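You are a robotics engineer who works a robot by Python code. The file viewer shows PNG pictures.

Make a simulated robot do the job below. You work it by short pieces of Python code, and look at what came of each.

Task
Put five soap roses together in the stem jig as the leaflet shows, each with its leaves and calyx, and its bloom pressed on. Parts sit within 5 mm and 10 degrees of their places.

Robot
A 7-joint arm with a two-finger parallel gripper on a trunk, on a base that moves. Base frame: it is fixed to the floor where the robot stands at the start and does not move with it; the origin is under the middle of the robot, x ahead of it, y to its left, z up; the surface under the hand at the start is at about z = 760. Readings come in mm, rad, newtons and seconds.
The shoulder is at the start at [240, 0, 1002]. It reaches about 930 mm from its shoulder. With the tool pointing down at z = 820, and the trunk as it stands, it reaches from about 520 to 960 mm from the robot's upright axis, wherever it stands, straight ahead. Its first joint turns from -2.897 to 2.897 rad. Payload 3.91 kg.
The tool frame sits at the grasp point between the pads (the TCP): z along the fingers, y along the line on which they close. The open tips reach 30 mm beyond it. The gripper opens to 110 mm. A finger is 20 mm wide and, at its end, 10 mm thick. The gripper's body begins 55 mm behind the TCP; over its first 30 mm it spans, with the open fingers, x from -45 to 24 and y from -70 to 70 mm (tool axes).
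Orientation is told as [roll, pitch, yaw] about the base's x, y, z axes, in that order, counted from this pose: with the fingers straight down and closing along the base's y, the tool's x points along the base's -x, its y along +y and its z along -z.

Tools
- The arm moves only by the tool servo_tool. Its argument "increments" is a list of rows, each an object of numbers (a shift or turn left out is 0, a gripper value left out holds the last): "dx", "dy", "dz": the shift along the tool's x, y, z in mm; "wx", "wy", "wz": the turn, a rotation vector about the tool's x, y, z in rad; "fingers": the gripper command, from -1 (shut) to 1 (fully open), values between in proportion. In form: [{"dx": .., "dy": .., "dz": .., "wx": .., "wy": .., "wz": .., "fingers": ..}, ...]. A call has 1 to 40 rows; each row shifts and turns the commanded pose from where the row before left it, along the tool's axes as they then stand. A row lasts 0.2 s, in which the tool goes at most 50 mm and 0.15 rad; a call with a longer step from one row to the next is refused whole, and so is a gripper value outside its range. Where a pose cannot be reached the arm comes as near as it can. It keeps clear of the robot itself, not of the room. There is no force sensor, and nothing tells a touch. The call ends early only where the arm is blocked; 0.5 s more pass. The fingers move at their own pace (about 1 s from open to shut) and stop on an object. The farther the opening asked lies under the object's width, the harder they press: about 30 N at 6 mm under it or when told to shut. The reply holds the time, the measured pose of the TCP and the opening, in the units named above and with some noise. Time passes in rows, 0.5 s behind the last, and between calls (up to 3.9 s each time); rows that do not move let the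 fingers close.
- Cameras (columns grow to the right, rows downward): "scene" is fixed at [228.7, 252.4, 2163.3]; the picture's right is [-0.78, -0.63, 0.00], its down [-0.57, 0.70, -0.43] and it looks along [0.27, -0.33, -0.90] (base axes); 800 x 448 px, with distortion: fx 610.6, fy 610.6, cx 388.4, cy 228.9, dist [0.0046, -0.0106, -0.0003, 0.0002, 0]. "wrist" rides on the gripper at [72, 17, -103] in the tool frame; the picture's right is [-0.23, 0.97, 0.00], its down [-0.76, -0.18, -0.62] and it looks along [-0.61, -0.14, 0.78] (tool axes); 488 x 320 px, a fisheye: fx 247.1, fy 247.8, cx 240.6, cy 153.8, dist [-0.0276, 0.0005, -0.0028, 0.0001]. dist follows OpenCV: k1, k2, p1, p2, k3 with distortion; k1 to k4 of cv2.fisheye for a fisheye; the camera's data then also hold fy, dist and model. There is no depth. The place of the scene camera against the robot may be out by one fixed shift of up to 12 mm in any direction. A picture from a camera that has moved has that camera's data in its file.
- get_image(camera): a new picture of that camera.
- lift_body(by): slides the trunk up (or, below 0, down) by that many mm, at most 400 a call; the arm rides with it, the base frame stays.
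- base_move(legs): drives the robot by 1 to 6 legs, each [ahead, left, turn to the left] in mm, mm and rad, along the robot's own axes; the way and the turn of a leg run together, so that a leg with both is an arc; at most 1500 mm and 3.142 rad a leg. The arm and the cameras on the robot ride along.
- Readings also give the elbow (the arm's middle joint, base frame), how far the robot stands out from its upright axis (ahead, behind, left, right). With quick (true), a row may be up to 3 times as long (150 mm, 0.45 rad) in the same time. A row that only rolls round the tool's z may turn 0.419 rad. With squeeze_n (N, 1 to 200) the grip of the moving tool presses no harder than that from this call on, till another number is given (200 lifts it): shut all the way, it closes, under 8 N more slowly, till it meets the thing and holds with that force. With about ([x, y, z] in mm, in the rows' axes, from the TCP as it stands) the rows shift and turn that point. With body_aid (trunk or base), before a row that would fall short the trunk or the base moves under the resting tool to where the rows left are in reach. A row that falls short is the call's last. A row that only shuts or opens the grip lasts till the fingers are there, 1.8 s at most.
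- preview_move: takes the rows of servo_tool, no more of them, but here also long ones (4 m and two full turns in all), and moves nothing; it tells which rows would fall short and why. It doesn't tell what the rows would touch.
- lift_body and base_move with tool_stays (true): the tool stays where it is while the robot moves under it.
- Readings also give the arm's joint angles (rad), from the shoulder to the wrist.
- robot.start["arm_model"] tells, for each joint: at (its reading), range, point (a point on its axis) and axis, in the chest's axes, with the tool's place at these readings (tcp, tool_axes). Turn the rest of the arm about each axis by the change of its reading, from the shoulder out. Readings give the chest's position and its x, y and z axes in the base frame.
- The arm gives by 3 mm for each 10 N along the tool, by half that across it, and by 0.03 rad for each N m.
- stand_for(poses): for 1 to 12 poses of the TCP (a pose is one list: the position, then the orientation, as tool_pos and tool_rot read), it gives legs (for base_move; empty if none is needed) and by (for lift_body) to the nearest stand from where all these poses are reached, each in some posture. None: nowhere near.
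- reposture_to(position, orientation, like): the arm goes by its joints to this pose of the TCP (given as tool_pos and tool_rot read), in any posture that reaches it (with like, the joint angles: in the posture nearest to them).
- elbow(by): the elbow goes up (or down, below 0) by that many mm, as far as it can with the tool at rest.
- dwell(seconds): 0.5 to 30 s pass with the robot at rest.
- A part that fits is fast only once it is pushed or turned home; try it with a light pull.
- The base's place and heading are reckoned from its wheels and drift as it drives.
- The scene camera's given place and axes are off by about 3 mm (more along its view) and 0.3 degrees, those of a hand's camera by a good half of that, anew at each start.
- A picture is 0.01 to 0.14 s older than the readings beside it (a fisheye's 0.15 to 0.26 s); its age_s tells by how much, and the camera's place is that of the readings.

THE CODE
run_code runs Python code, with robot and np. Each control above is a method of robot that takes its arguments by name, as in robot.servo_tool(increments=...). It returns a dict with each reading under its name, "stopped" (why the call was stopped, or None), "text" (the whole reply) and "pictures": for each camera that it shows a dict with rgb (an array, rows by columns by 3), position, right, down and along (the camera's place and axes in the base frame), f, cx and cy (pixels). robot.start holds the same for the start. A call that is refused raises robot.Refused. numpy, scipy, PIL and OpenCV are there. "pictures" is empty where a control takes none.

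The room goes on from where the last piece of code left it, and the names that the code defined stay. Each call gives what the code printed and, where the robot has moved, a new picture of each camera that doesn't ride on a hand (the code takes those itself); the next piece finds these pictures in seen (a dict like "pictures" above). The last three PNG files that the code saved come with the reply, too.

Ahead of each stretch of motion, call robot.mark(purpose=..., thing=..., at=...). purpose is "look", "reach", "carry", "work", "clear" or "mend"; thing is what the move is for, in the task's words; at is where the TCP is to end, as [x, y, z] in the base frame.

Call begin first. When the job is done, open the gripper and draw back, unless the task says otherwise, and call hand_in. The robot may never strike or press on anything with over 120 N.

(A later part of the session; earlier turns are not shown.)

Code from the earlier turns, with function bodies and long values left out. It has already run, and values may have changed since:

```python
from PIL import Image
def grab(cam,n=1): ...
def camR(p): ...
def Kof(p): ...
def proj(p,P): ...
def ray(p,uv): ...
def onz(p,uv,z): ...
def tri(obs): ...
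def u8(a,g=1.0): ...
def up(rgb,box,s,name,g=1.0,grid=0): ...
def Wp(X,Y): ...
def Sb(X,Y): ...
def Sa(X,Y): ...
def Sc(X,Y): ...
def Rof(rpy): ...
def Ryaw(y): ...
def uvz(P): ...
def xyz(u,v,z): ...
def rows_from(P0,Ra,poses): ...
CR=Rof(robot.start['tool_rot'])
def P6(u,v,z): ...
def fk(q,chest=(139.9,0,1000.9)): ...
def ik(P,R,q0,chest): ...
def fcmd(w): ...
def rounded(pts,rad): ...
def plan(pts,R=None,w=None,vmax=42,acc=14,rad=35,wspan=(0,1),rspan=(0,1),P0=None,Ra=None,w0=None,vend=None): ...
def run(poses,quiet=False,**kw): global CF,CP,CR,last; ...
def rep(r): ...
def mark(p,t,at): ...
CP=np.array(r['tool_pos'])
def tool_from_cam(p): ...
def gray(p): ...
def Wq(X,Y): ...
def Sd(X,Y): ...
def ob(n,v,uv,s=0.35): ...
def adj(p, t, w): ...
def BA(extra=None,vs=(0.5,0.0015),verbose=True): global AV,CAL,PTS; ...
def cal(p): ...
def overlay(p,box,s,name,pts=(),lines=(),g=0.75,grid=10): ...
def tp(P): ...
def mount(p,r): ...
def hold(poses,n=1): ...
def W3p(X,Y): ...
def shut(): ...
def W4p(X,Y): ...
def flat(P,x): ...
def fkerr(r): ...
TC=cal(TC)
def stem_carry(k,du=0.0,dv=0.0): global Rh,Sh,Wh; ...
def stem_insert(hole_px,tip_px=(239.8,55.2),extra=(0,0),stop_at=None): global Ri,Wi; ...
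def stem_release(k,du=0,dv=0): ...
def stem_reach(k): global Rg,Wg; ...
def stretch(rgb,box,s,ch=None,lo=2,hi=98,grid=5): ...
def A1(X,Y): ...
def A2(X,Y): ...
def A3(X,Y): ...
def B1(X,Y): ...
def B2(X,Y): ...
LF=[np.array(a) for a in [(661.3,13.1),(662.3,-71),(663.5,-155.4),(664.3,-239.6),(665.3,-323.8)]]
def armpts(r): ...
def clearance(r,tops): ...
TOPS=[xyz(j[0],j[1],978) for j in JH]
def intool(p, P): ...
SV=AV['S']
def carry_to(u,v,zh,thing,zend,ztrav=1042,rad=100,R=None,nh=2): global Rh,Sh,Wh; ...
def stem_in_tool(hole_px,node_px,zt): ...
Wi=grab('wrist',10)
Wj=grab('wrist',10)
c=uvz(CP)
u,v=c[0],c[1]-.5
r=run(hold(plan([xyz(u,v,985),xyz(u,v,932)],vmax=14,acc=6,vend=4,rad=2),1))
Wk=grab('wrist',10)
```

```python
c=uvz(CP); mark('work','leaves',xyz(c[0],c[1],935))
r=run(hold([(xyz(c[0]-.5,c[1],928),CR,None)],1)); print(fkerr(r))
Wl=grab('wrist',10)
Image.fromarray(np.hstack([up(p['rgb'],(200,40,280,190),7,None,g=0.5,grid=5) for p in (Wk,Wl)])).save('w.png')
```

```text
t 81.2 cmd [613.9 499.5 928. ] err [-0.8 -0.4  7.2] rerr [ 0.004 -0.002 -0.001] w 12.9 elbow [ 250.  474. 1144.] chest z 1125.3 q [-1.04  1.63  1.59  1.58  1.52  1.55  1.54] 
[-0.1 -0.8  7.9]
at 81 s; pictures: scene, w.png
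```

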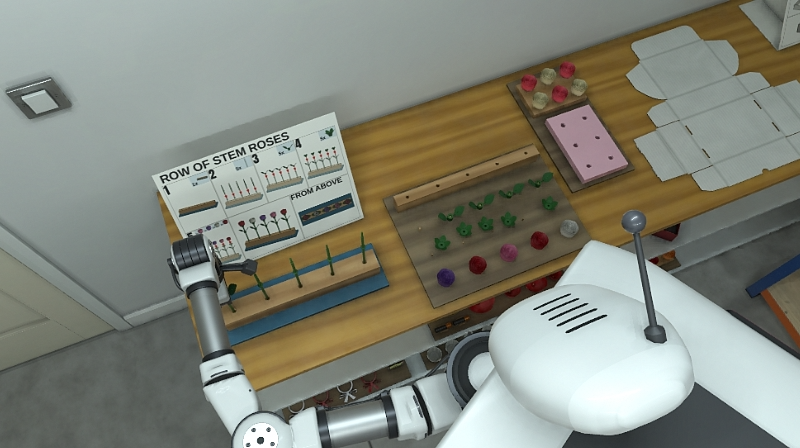

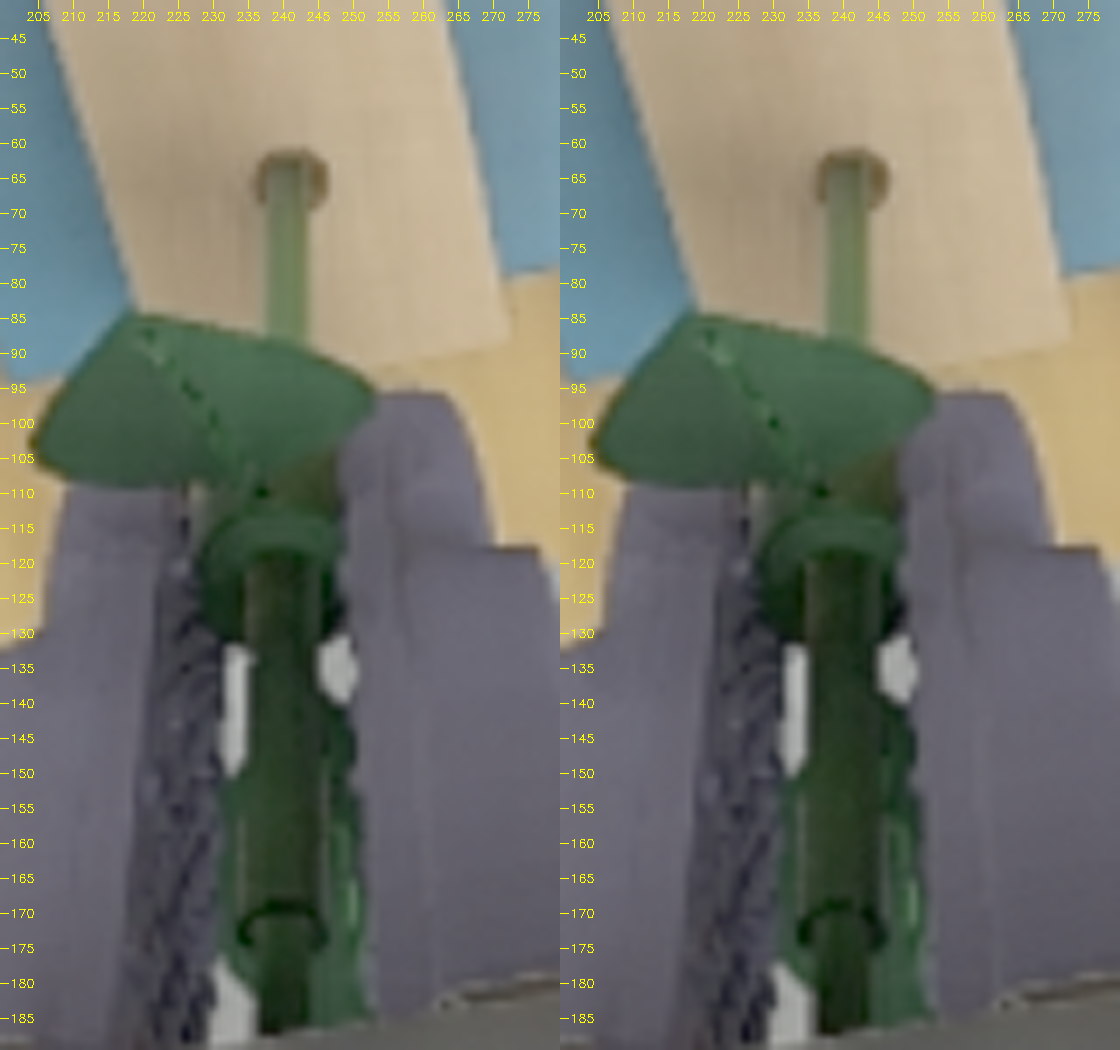

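```python
LREL={}
def leaf_release(k,z=934,du=0,dv=0):
    c=uvz(CP); mark('clear','leaves',xyz(c[0],c[1],1030))
    Pn=xyz(c[0]+du,c[1]+dv,z)
    r=run([(Pn,CR,None),(Pn,CR,fcmd(27))]); LREL[k]=(grab('wrist',10),r,CP.copy())
def leaf_reach(k):
    global Wg,Rg,Sg
    c=uvz(CP); u,v=LF[k][0]+.2,LF[k][1]+1.3
    mark('reach','leaves',xyz(u,v,800))
    Rg=run(hold(plan([xyz(c[0],c[1],1032),xyz(u,v,1032),xyz(u,v,798.5)],rad=[18,min(150,125-v)],vmax=46,acc=10,vend=6),1)); print(fkerr(Rg),clearance(Rg,TOPS))
    Wg=grab('wrist',10); Sg=grab('scene',12)
    Image.fromarray(np.hstack([up(p['rgb'],(200,40,280,190),7,None,g=0.5,grid=5) for p in (LREL[k-1][0],Wg)])).save('w.png')
leaf_release(0); leaf_reach(1)
```

```text
t 82.3 cmd [613.9 499.5 934. ] err [-2.1  0.7  0.4] rerr [-0.004  0.001  0.   ] w 27.2 elbow [ 252.  475. 1146.] chest z 1123.9 q [-1.04  1.63  1.59  1.57  1.51  1.56  1.55] 
t 87.7 cmd [662.5 -69.7 798.5] err [1.  0.5 0.6] rerr [-0.002  0.001  0.   ] w 27.2 elbow [ 545.  253. 1126.] chest z 1124.0 q [0.03 1.6  1.91 1.8  1.61 1.23 0.25] 
[0.3 0.  0.2] [297. 234. 184. 148. 114.]
at 88 s; pictures: scene, w.png
```

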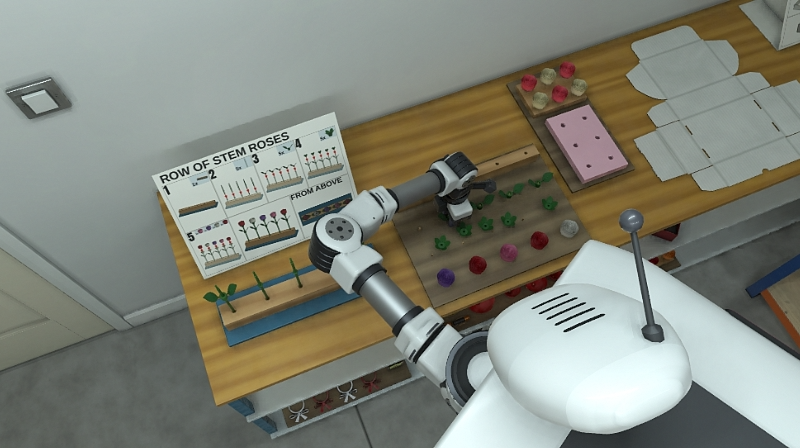

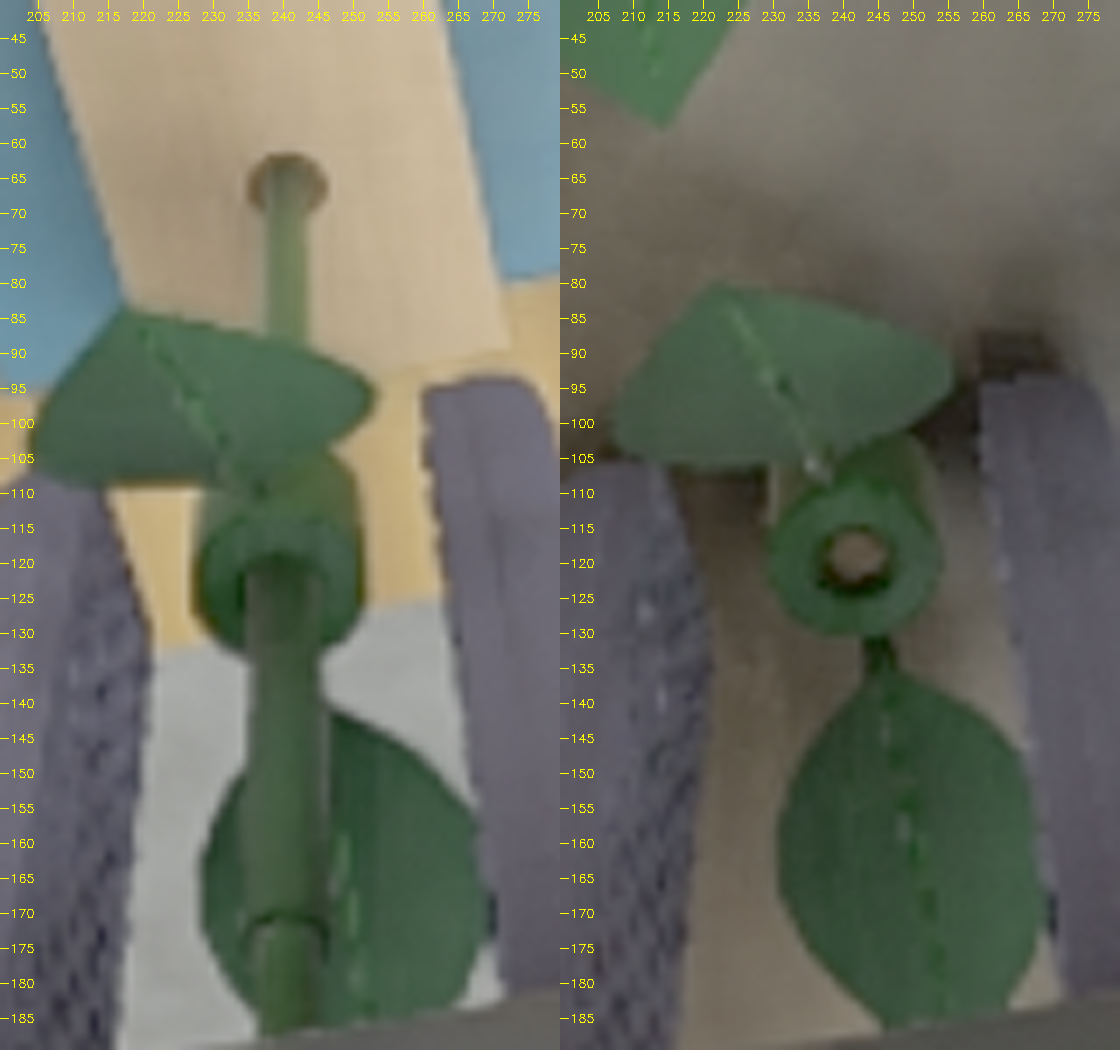

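```python
def leaf_carry(k,px,u,v,xc=2.0):
    global Wh,Sh,Rh,ZC
    ZC=19.5+(Rg['tool_pos'][2]+uvz(CP)[2]+fkerr(Rg)[2])/2-799.2
    t=onz(TC,px,ZC); print('collar',t.round(1))
    c=uvz(CP); Pg=xyz(c[0]-t[1]*.9,c[1]-(t[0]-xc)*.8,c[2]); g=uvz(Pg)
    mark('carry','leaves',xyz(u,v,935))
    poses=[(Pg,CR,fcmd(20)),(Pg,CR,-1.0)]+plan([xyz(g[0],g[1],1042),xyz(u,v,1045),xyz(u,v,1019)],rad=[min(160,115-g[1]),30],vmax=46,acc=9,vend=5,P0=Pg)
    Rh=run(hold(poses,2)); print(fkerr(Rh))
    Wh=grab('wrist',12); Sh=grab('scene',12)
    uv=proj(SV,xyz(u,v,900)).round().astype(int)
    Image.fromarray(np.hstack([up(Wh['rgb'],(210,30,270,140),9,None,g=0.6,grid=5),up(Sh['rgb'],(uv[0]-25,uv[1]-35,uv[0]+20,uv[1]+20),18,None,g=.8,grid=5)])).save('w.png')
leaf_carry(1,(241.6,119.3),613.0,420.0)
```

```text
collar [ 3.6  2.2 19.2]
t 93.6 cmd [ 613.  420. 1019.] err [-0.7 -0.6  2.3] rerr [-0.004  0.001  0.   ] w 12.8 elbow [ 256.  469. 1192.] chest z 1123.9 q [-1.03  1.75  1.46  1.75  1.37  1.65  1.34] 
[ 0.  -0.2  2.6]
at 94 s; pictures: scene, w.png
```

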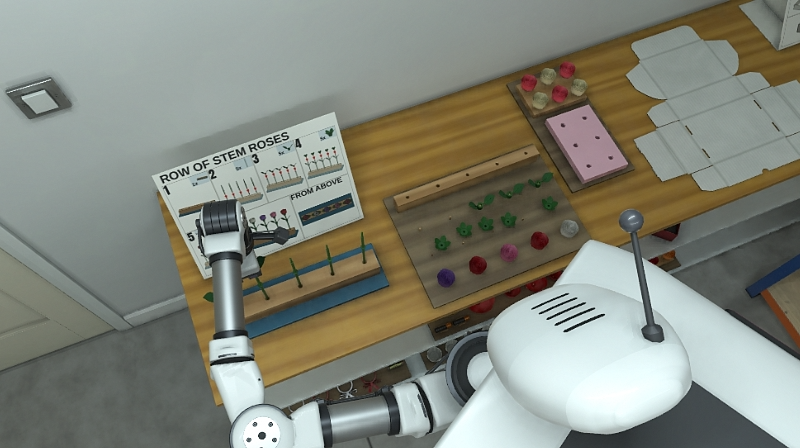

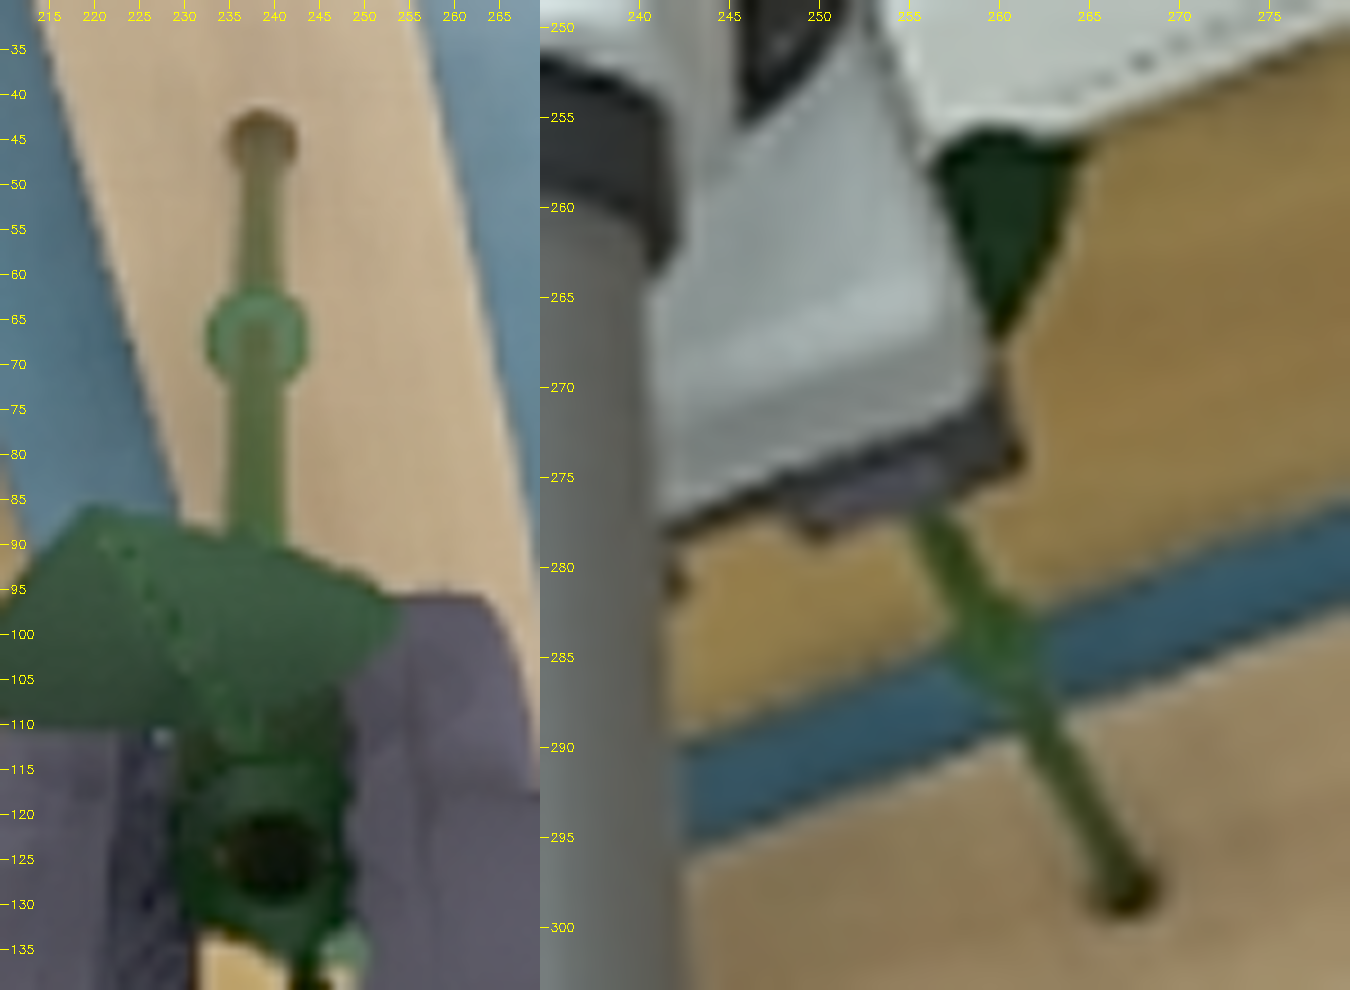

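```python
def zact(r): return (r['tool_pos'][2]+uvz(CP)[2]+fkerr(r)[2])/2
def leaf_thread(hole_px,node_px,col_px,tilt=(0,0)):
    global Wi,Wk,Rk
    h,nn,top=stem_in_tool(hole_px,node_px,zact(Rh)); col=onz(TC,col_px,ZC)
    top=nn+np.array([(top-nn)[0]*.5,(top-nn)[1]*.8,0])+np.r_[tilt,0]
    d=top-col; print('hole',h.round(1),'node',nn.round(1),'collar',col.round(1),'d',d[:2].round(1))
    c=uvz(CP); u,v=c[0]-d[1],c[1]-d[0]
    mark('carry','leaves',xyz(u,v,935))
    r=run(plan([xyz(u,v,1015),xyz(u,v,998)],vmax=6,acc=4,rad=2)); e=zact(r)-998; print(fkerr(r))
    Wi=grab('wrist',6); Wk=Wi
    if e<5.5:
        Rk=run(plan([xyz(u,v,931+ZC-19.5)],vmax=14,acc=7,vend=4)); print(fkerr(Rk)); Wk=grab('wrist',6)
    Image.fromarray(np.hstack([up(p['rgb'],(200,40,280,190),7,None,g=0.5,grid=5) for p in (Wi,Wk)])).save('w.png')
leaf_thread((238.6,45.7),(238.2,67),(239.3,124.5))
```

```text
hole [  2.3  -1.2 211.4] node [  2.6  -0.9 120.4] collar [ 0.4  0.1 19.2] d [ 2.3 -0.8]
t 95.1 cmd [613.8 417.7 998. ] err [-0.6  0.3  1.8] rerr [-0.004  0.001  0.   ] w 12.8 elbow [ 257.  471. 1182.] chest z 1123.9 q [-1.03  1.72  1.49  1.77  1.4   1.62  1.33] 
[-0.4 -0.1  2.1]
t 96.8 cmd [613.8 417.7 930.7] err [-2.7 -0.2  5.4] rerr [-0.002 -0.     0.   ] w 12.8 elbow [ 256.  472. 1151.] chest z 1124.2 q [-1.04  1.65  1.59  1.8   1.5   1.54  1.32] 
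[-1.7 -1.2  5.3]
at 97 s; pictures: scene, w.png
```

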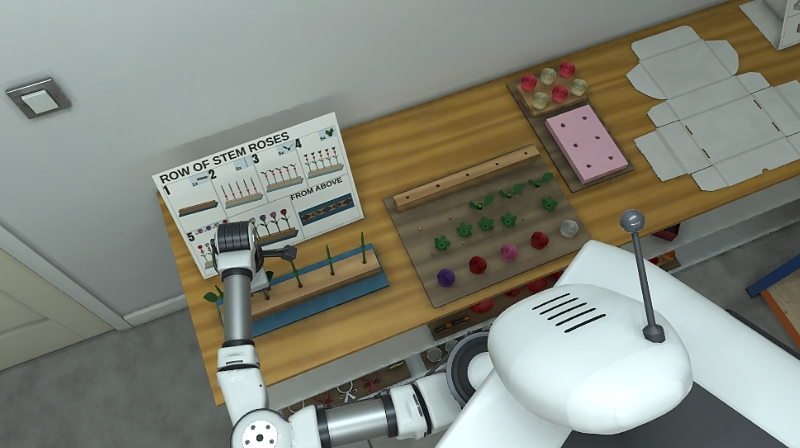

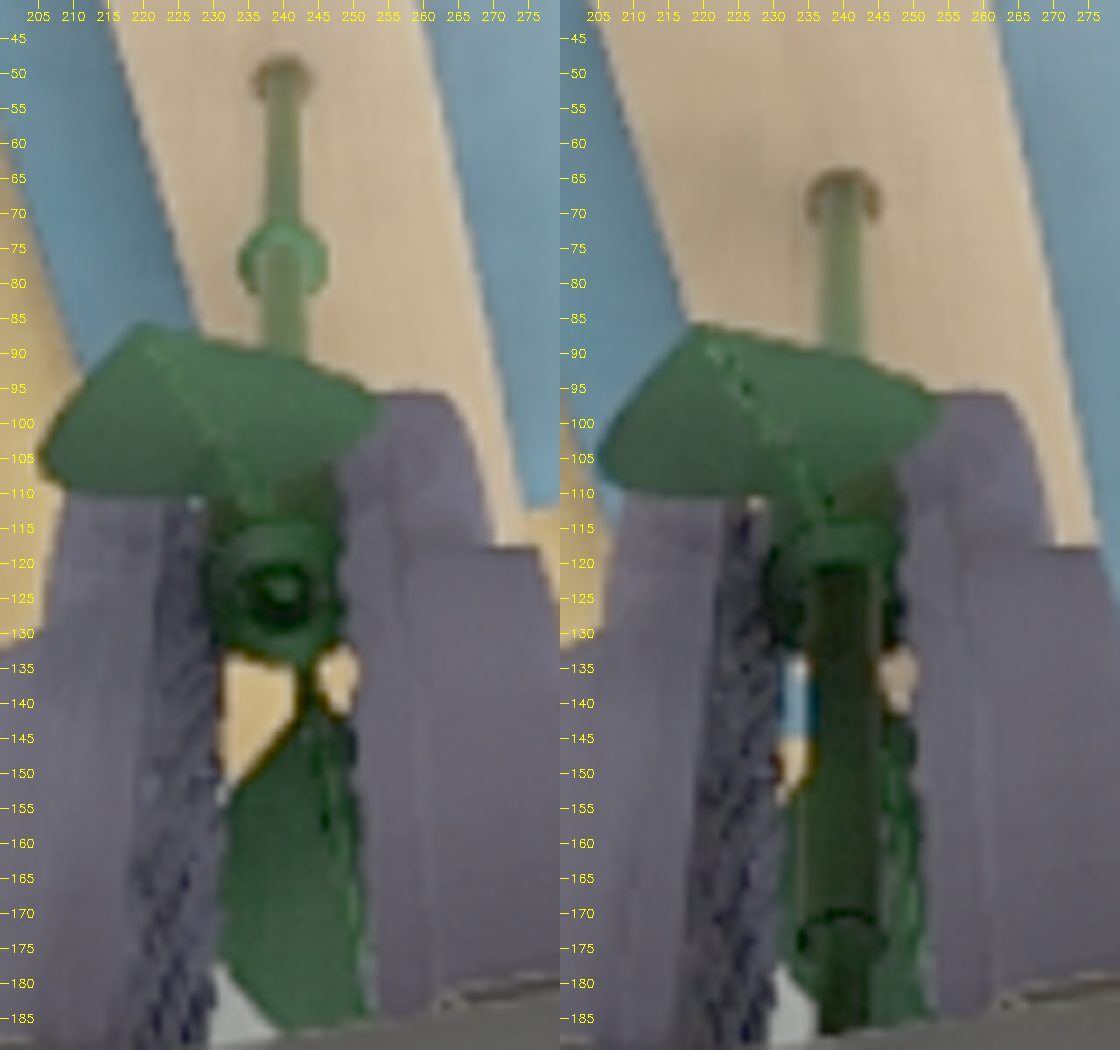

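```python
LF[2]=np.array([662.5,-155.4]); LF[3]=np.array([663.5,-239.6]); LF[4]=np.array([664.5,-323.8])
leaf_release(1,z=934.5,dv=0.5); leaf_reach(2)
```

```text
t 97.7 cmd [613.8 418.2 934.5] err [-0.  -0.6  2.3] rerr [-0.002 -0.     0.   ] w 26.9 elbow [ 255.  476. 1152.] chest z 1124.3 q [-1.04  1.65  1.59  1.8   1.5   1.54  1.32] 
t 103.2 cmd [ 662.7 -154.1  798.5] err [-0.3  0.6  0.6] rerr [-0.002 -0.     0.   ] w 26.9 elbow [ 565.  173. 1124.] chest z 1124.4 q [0.25 1.6  1.91 1.65 1.57 1.23 0.18] 
[-0.4  0.7  0.3] [360. 290. 225. 175. 142.]
at 103 s; pictures: scene, w.png
```

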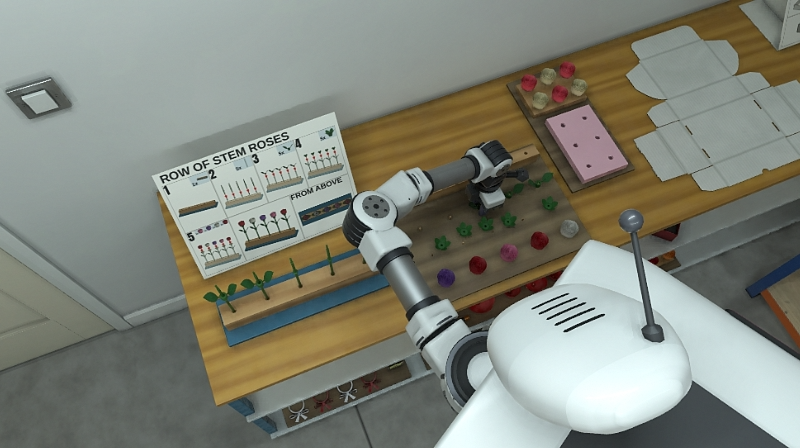

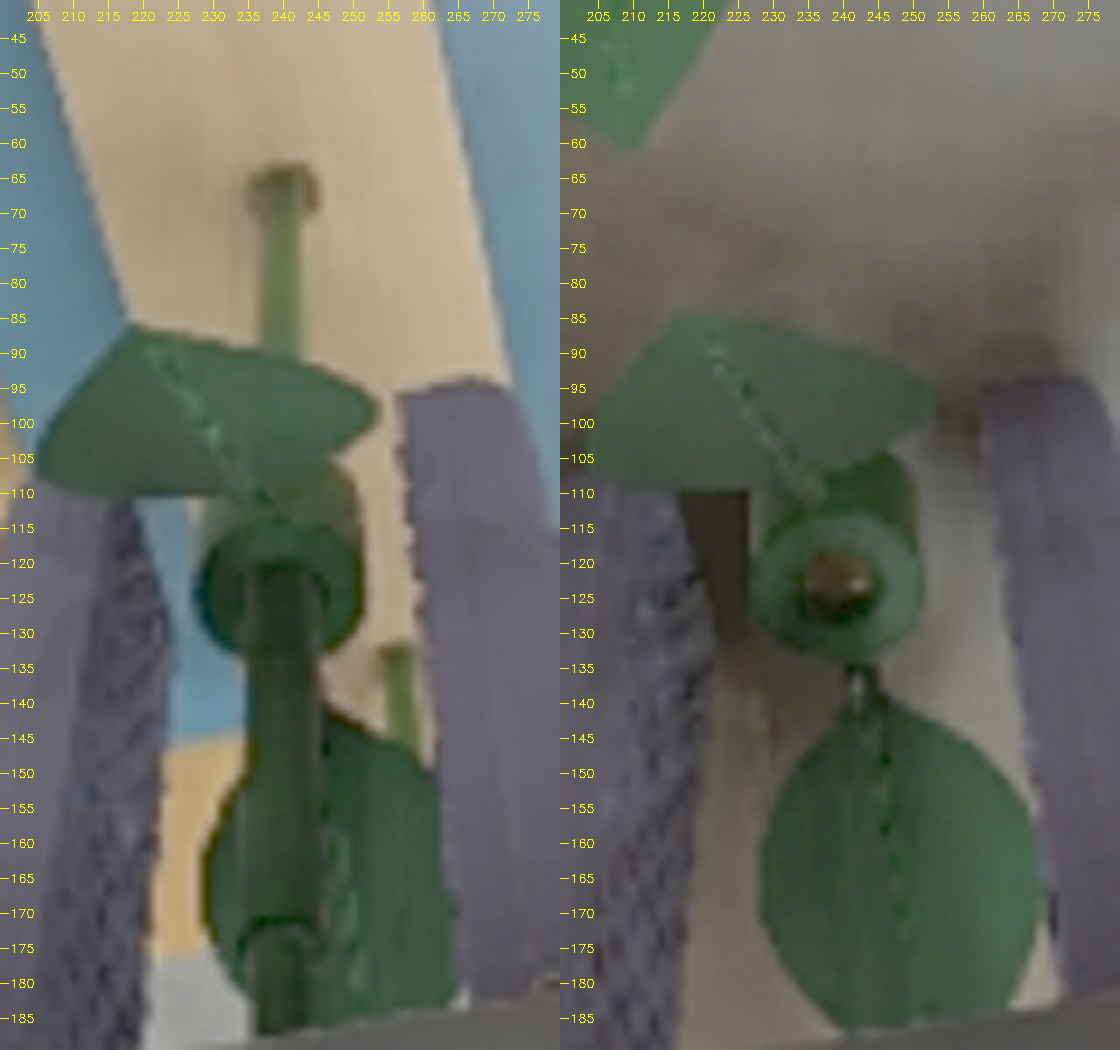

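```python
leaf_carry(2,(239.1,123.5),613.5,339.7)
```

```text
collar [ 1.1  0.2 19.2]
t 109.2 cmd [ 613.5  339.7 1019. ] err [-1.3  1.1  0.8] rerr [-0.002 -0.     0.   ] w 12.7 elbow [ 271.  464. 1200.] chest z 1124.3 q [-0.99  1.76  1.44  1.92  1.34  1.62  1.13] 
[-2.3  1.2  1.2]
at 109 s; pictures: scene, w.png
```

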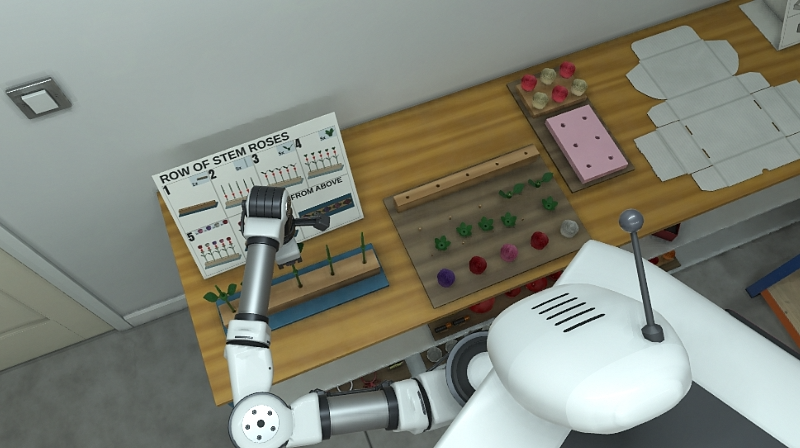

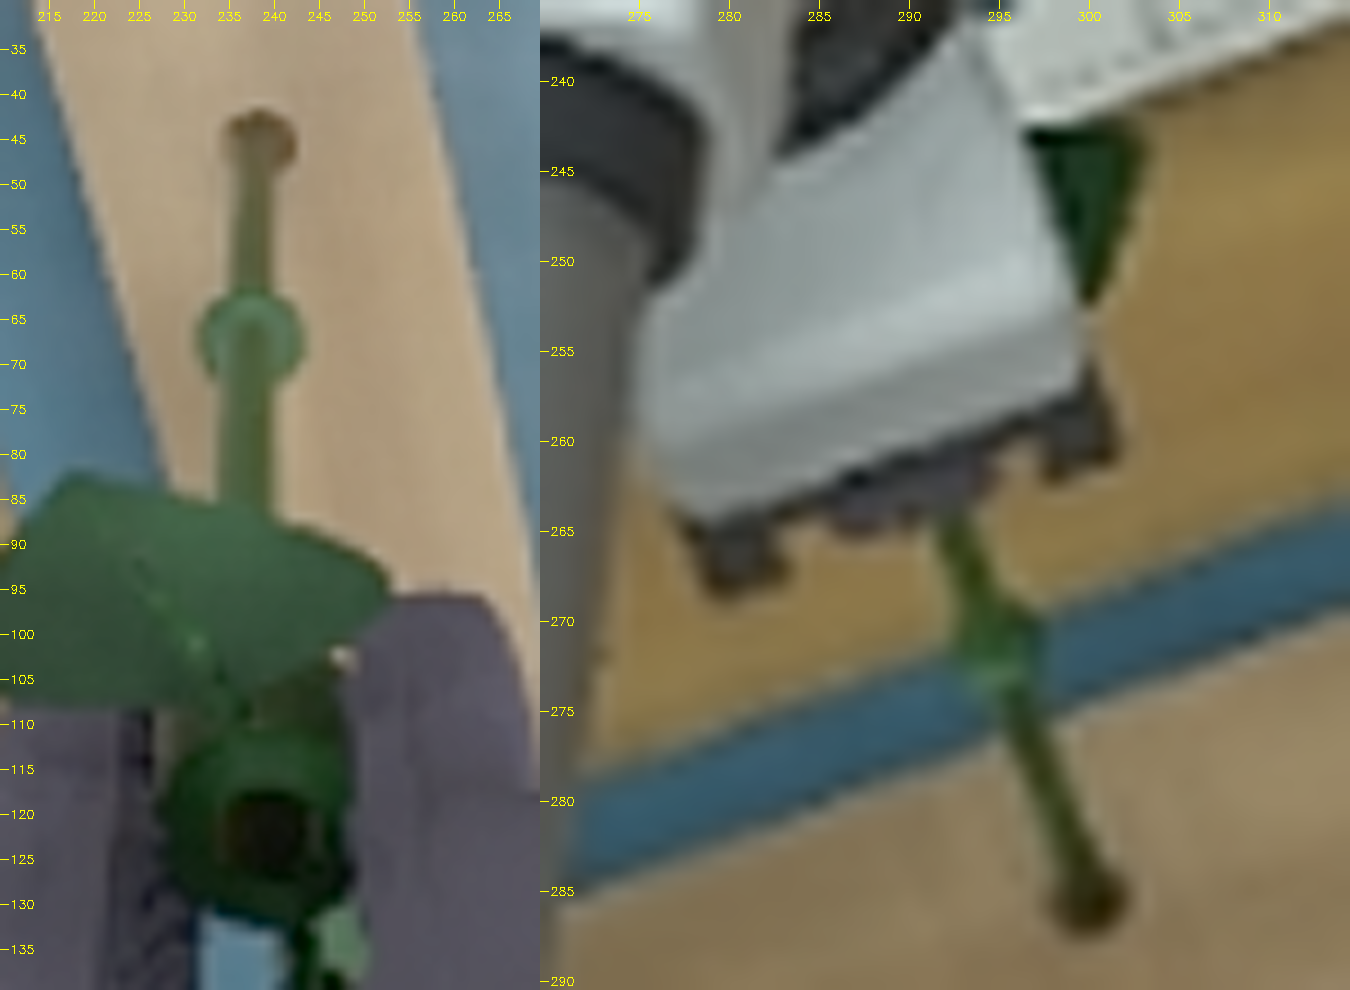

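```python
leaf_thread((238.3,45.6),(237.3,67.3),(239,122))
```

```text
hole [  2.9  -1.5 210. ] node [  3.   -1.6 119. ] collar [ 2.1  0.4 19.2] d [ 0.9 -2.1]
t 110.5 cmd [615.6 338.8 998. ] err [-0.8  1.9  1.7] rerr [-0.002 -0.     0.   ] w 12.7 elbow [ 276.  467. 1186.] chest z 1124.3 q [-0.98  1.74  1.48  1.92  1.38  1.6   1.12] 
[-0.  -0.2  1.5]
t 112.2 cmd [615.6 338.8 930.7] err [-0.3 -0.2  5.3] rerr [ 0.001 -0.    -0.003] w 12.7 elbow [ 279.  471. 1157.] chest z 1125.1 q [-0.97  1.66  1.59  1.95  1.49  1.52  1.1 ] 
[-1.8  0.   6.4]
at 112 s; pictures: scene, w.png
```

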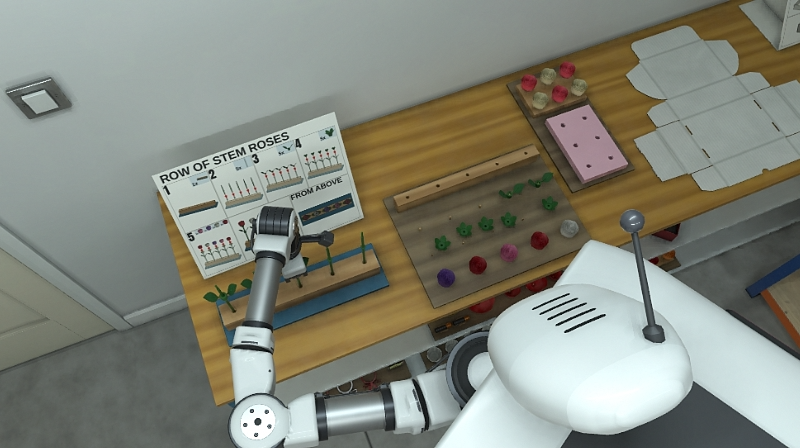

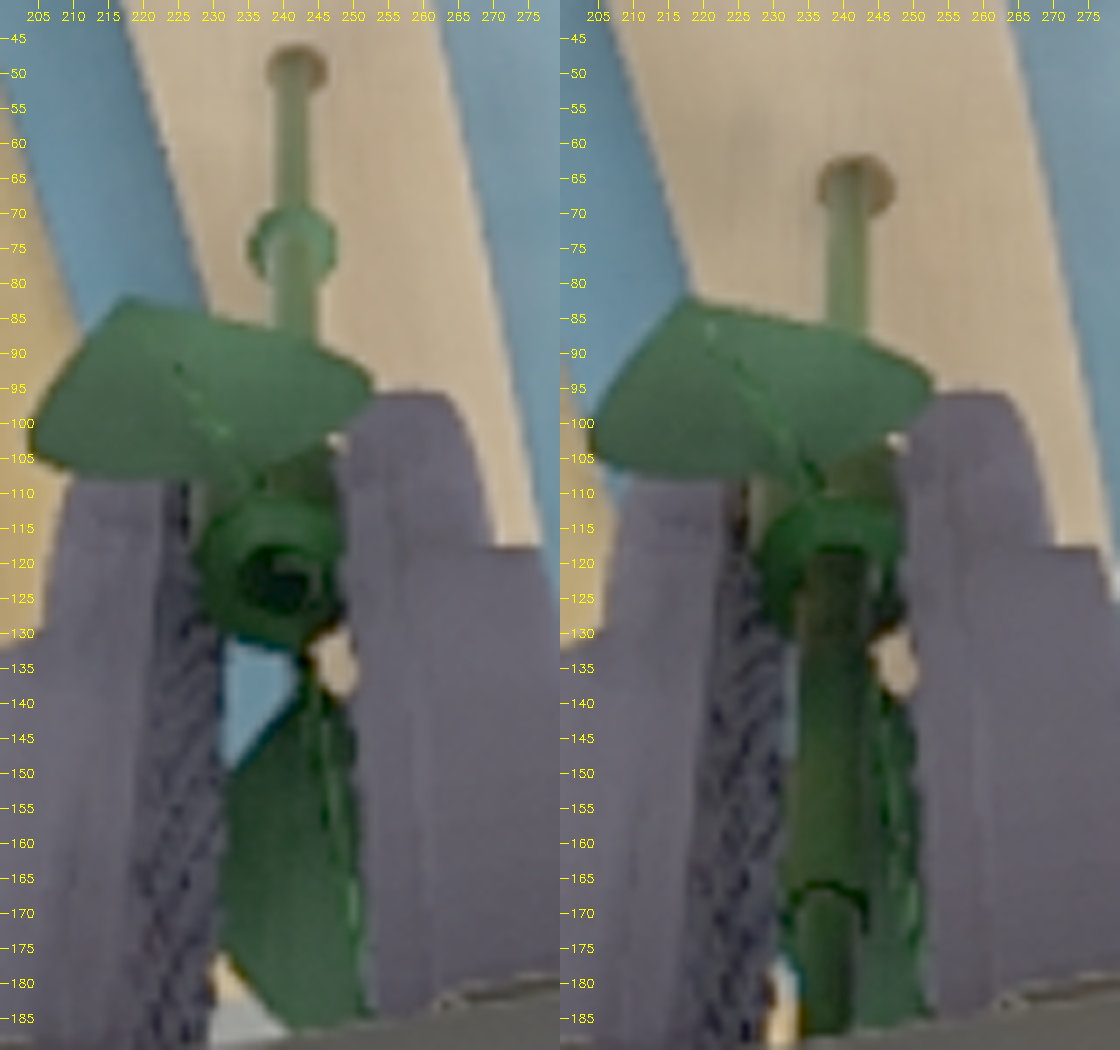

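```python
leaf_release(2,z=935,du=-1.5); leaf_reach(3)
```

```text
t 113.1 cmd [614.1 338.8 935. ] err [-0.6  0.6  1.4] rerr [ 0.003 -0.    -0.003] w 27.0 elbow [ 274.  471. 1159.] chest z 1123.2 q [-0.98  1.67  1.59  1.96  1.49  1.52  1.1 ] 
t 118.6 cmd [ 663.7 -238.3  798.5] err [ 0.5 -0.6  1. ] rerr [-0.001 -0.002 -0.002] w 27.0 elbow [ 573.   91. 1115.] chest z 1123.3 q [0.48 1.58 1.9  1.44 1.52 1.25 0.17] 
[-0.7  1.3  0. ] [432. 357. 285. 219. 167.]
at 119 s; pictures: scene, w.png
```

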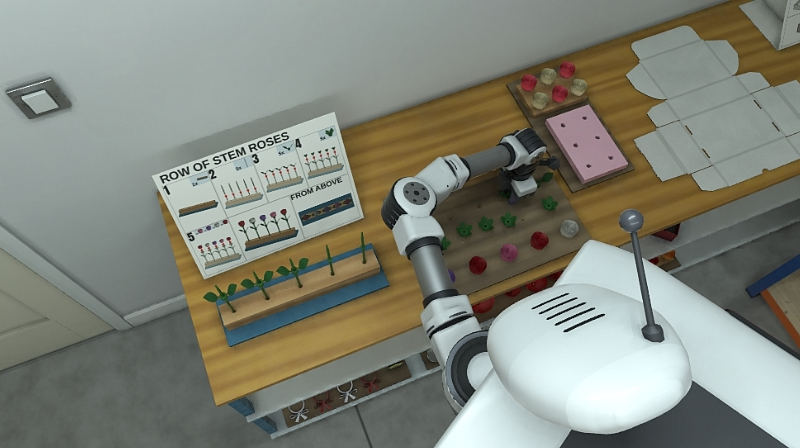

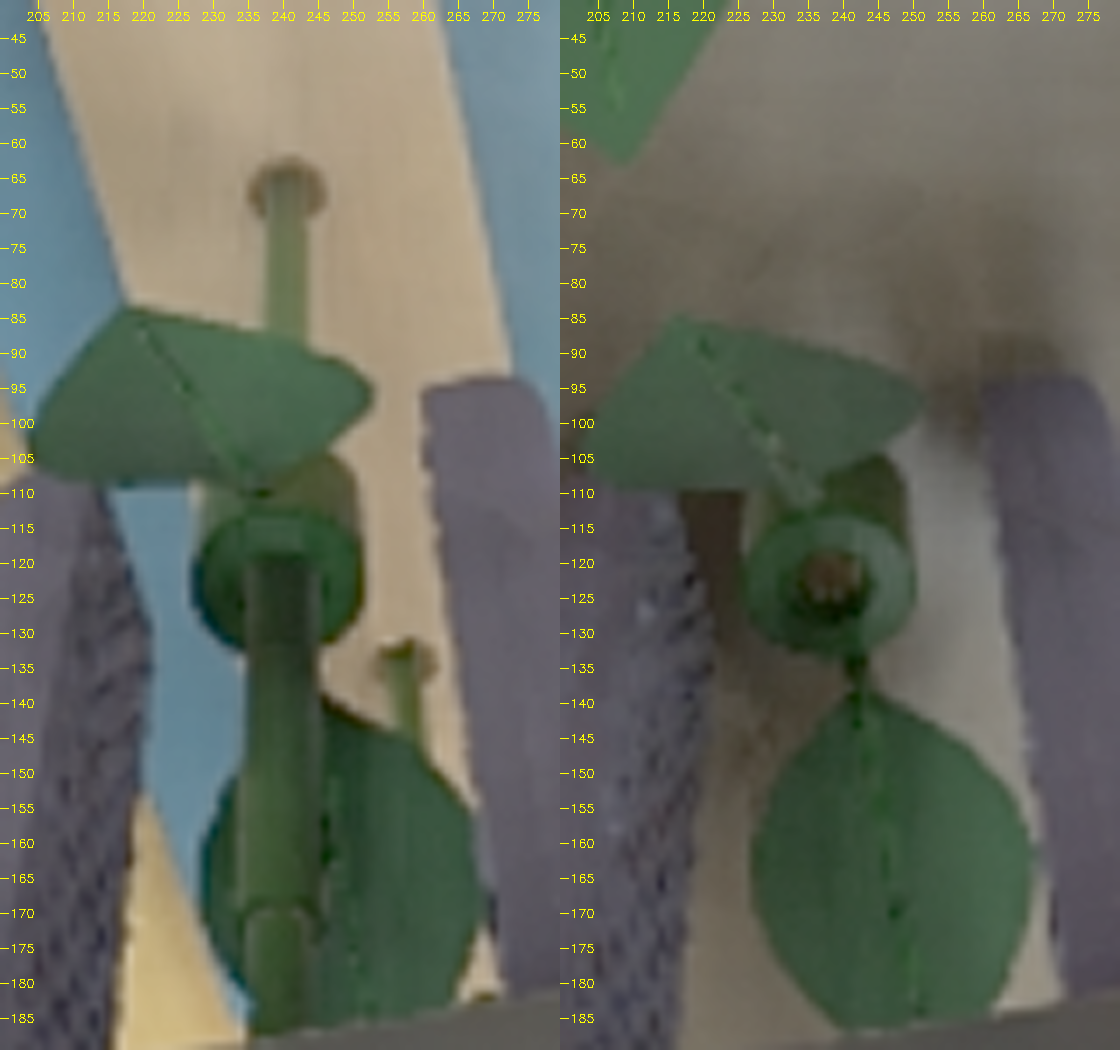

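```python
leaf_carry(3,(238,123.4),614.3,258.3)
```

```text
collar [ 1.3 -0.4 19.3]
t 124.5 cmd [ 614.3  258.3 1019. ] err [-0.6  0.5  1.6] rerr [ 0.002  0.003 -0.003] w 13.0 elbow [ 311.  458. 1194.] chest z 1123.0 q [-0.87  1.75  1.41  2.03  1.34  1.64  0.9 ] 
[-0.8  1.1 -0.2]
at 125 s; pictures: scene, w.png
```

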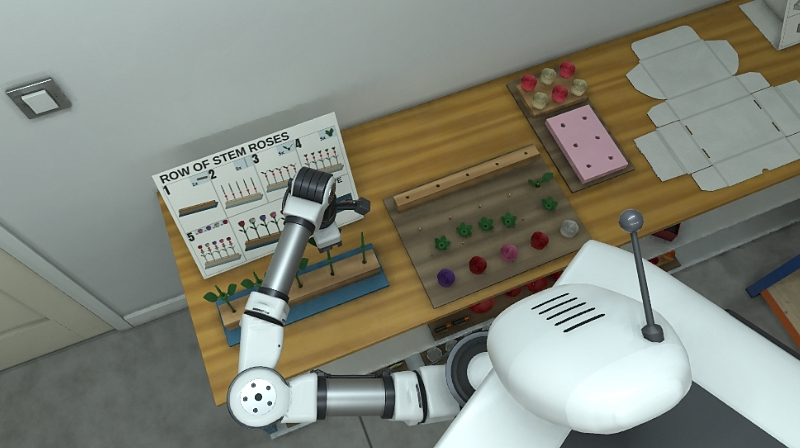

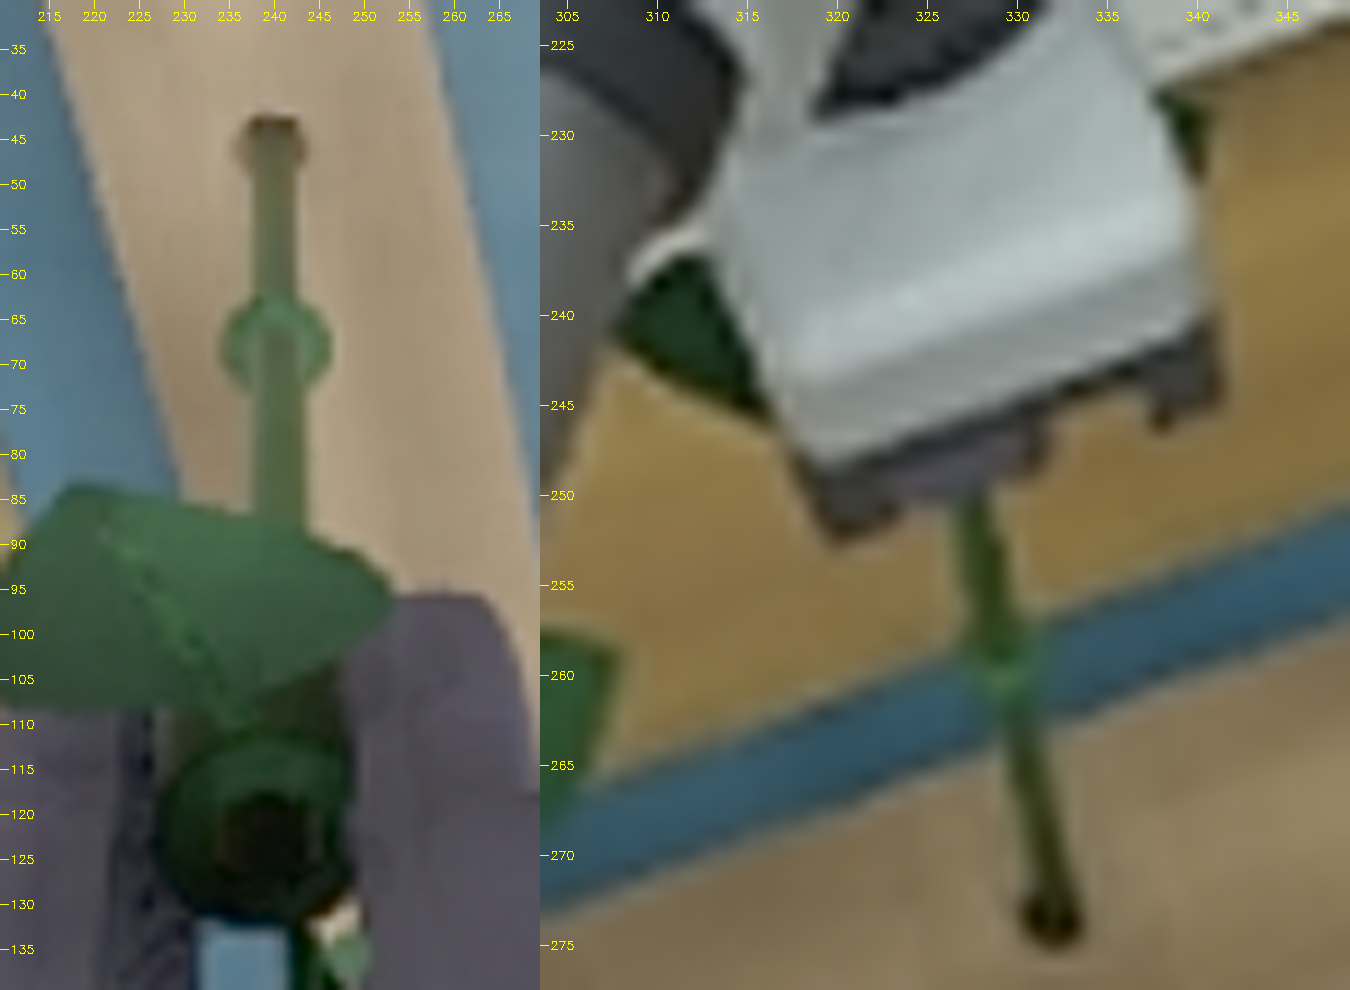

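```python
leaf_thread((239.7,46.2),(240.2,68),(238.9,122.2))
```

```text
hole [1.700e+00 1.000e-01 2.097e+02] node [  1.7   0.9 118.7] collar [ 2.   0.3 19.3] d [-0.2  1.1]
t 126.0 cmd [613.2 258.5 998. ] err [-1.1  0.4  1.5] rerr [ 0.002  0.003 -0.003] w 13.0 elbow [ 313.  456. 1182.] chest z 1123.0 q [-0.87  1.72  1.45  2.05  1.38  1.61  0.89] 
[-1.1  1.1 -0.4]
t 127.7 cmd [613.2 258.5 930.8] err [0.6 0.4 5.9] rerr [ 0.001  0.002 -0.002] w 13.0 elbow [ 314.  463. 1150.] chest z 1123.8 q [-0.87  1.65  1.57  2.07  1.5   1.53  0.88] 
[-1.7 -0.6  4.7]
at 128 s; pictures: scene, w.png
```

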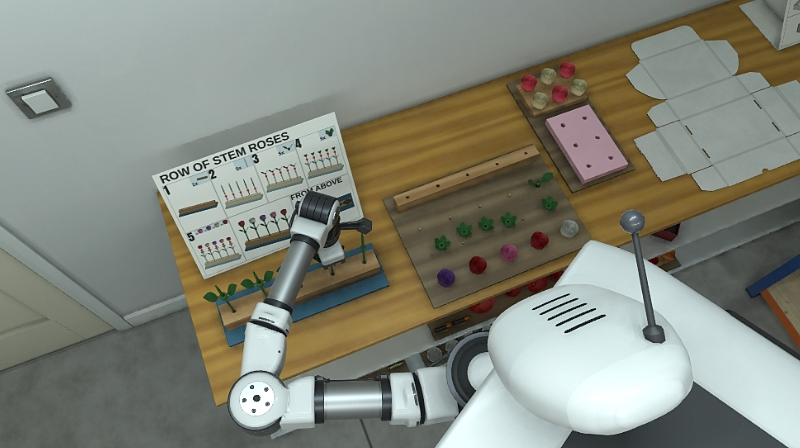

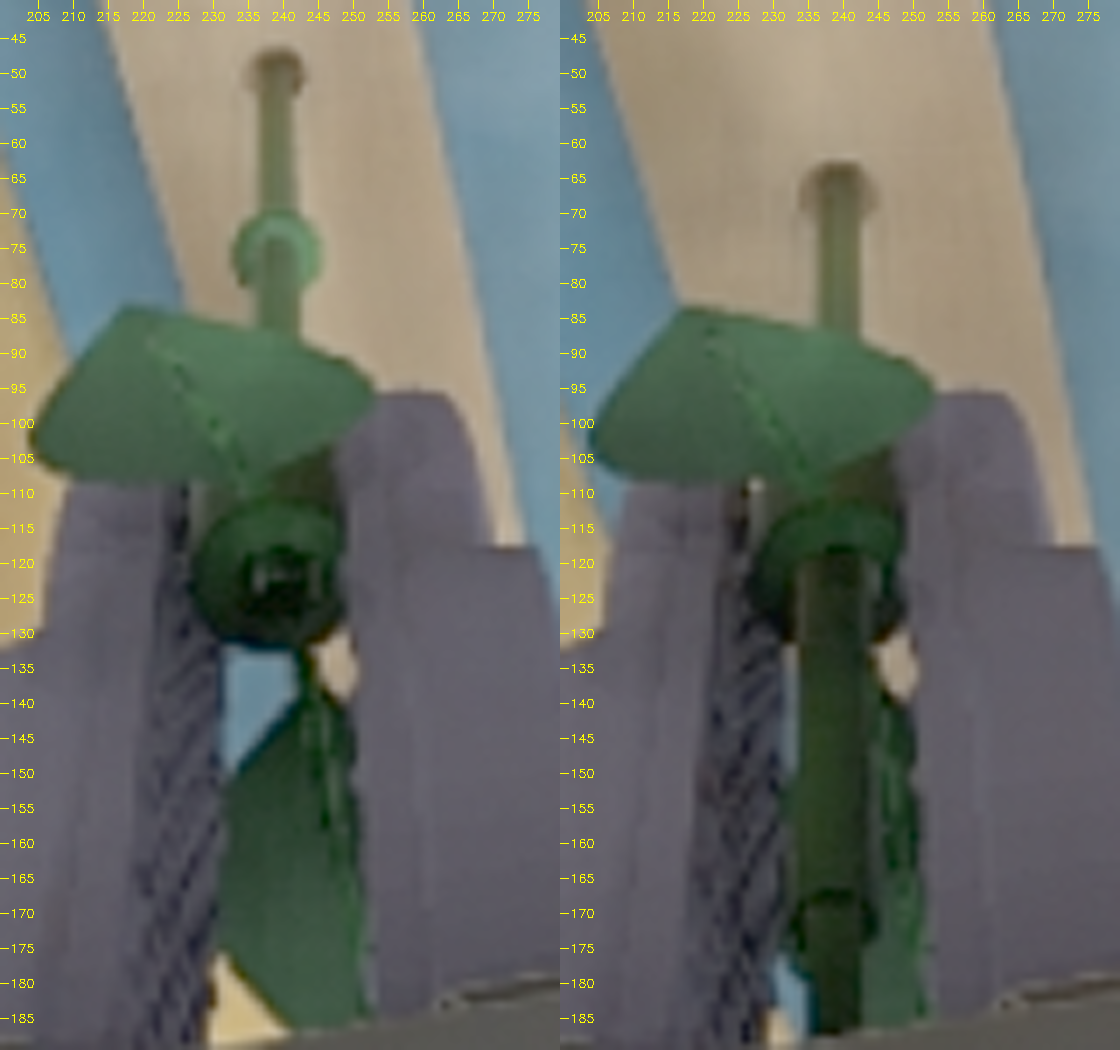

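```python
Wg4=Wg; Rg4=Rg
leaf_release(3,z=935); leaf_reach(4)
```

```text
t 128.6 cmd [613.2 258.5 935. ] err [-0.5  0.3 -0.8] rerr [ 0.001  0.002 -0.002] w 26.9 elbow [ 314.  463. 1150.] chest z 1124.0 q [-0.87  1.65  1.57  2.07  1.5   1.53  0.88] 
t 134.1 cmd [ 664.7 -322.5  798.5] err [-0.7 -0.   1.1] rerr [ 0.003  0.002 -0.002] w 26.9 elbow [ 554.    9. 1100.] chest z 1124.1 q [0.71 1.53 1.85 1.15 1.49 1.3  0.22] 
[0.6 0.4 1.9] [511. 434. 357. 285. 217.]
at 134 s; pictures: scene, w.png
```

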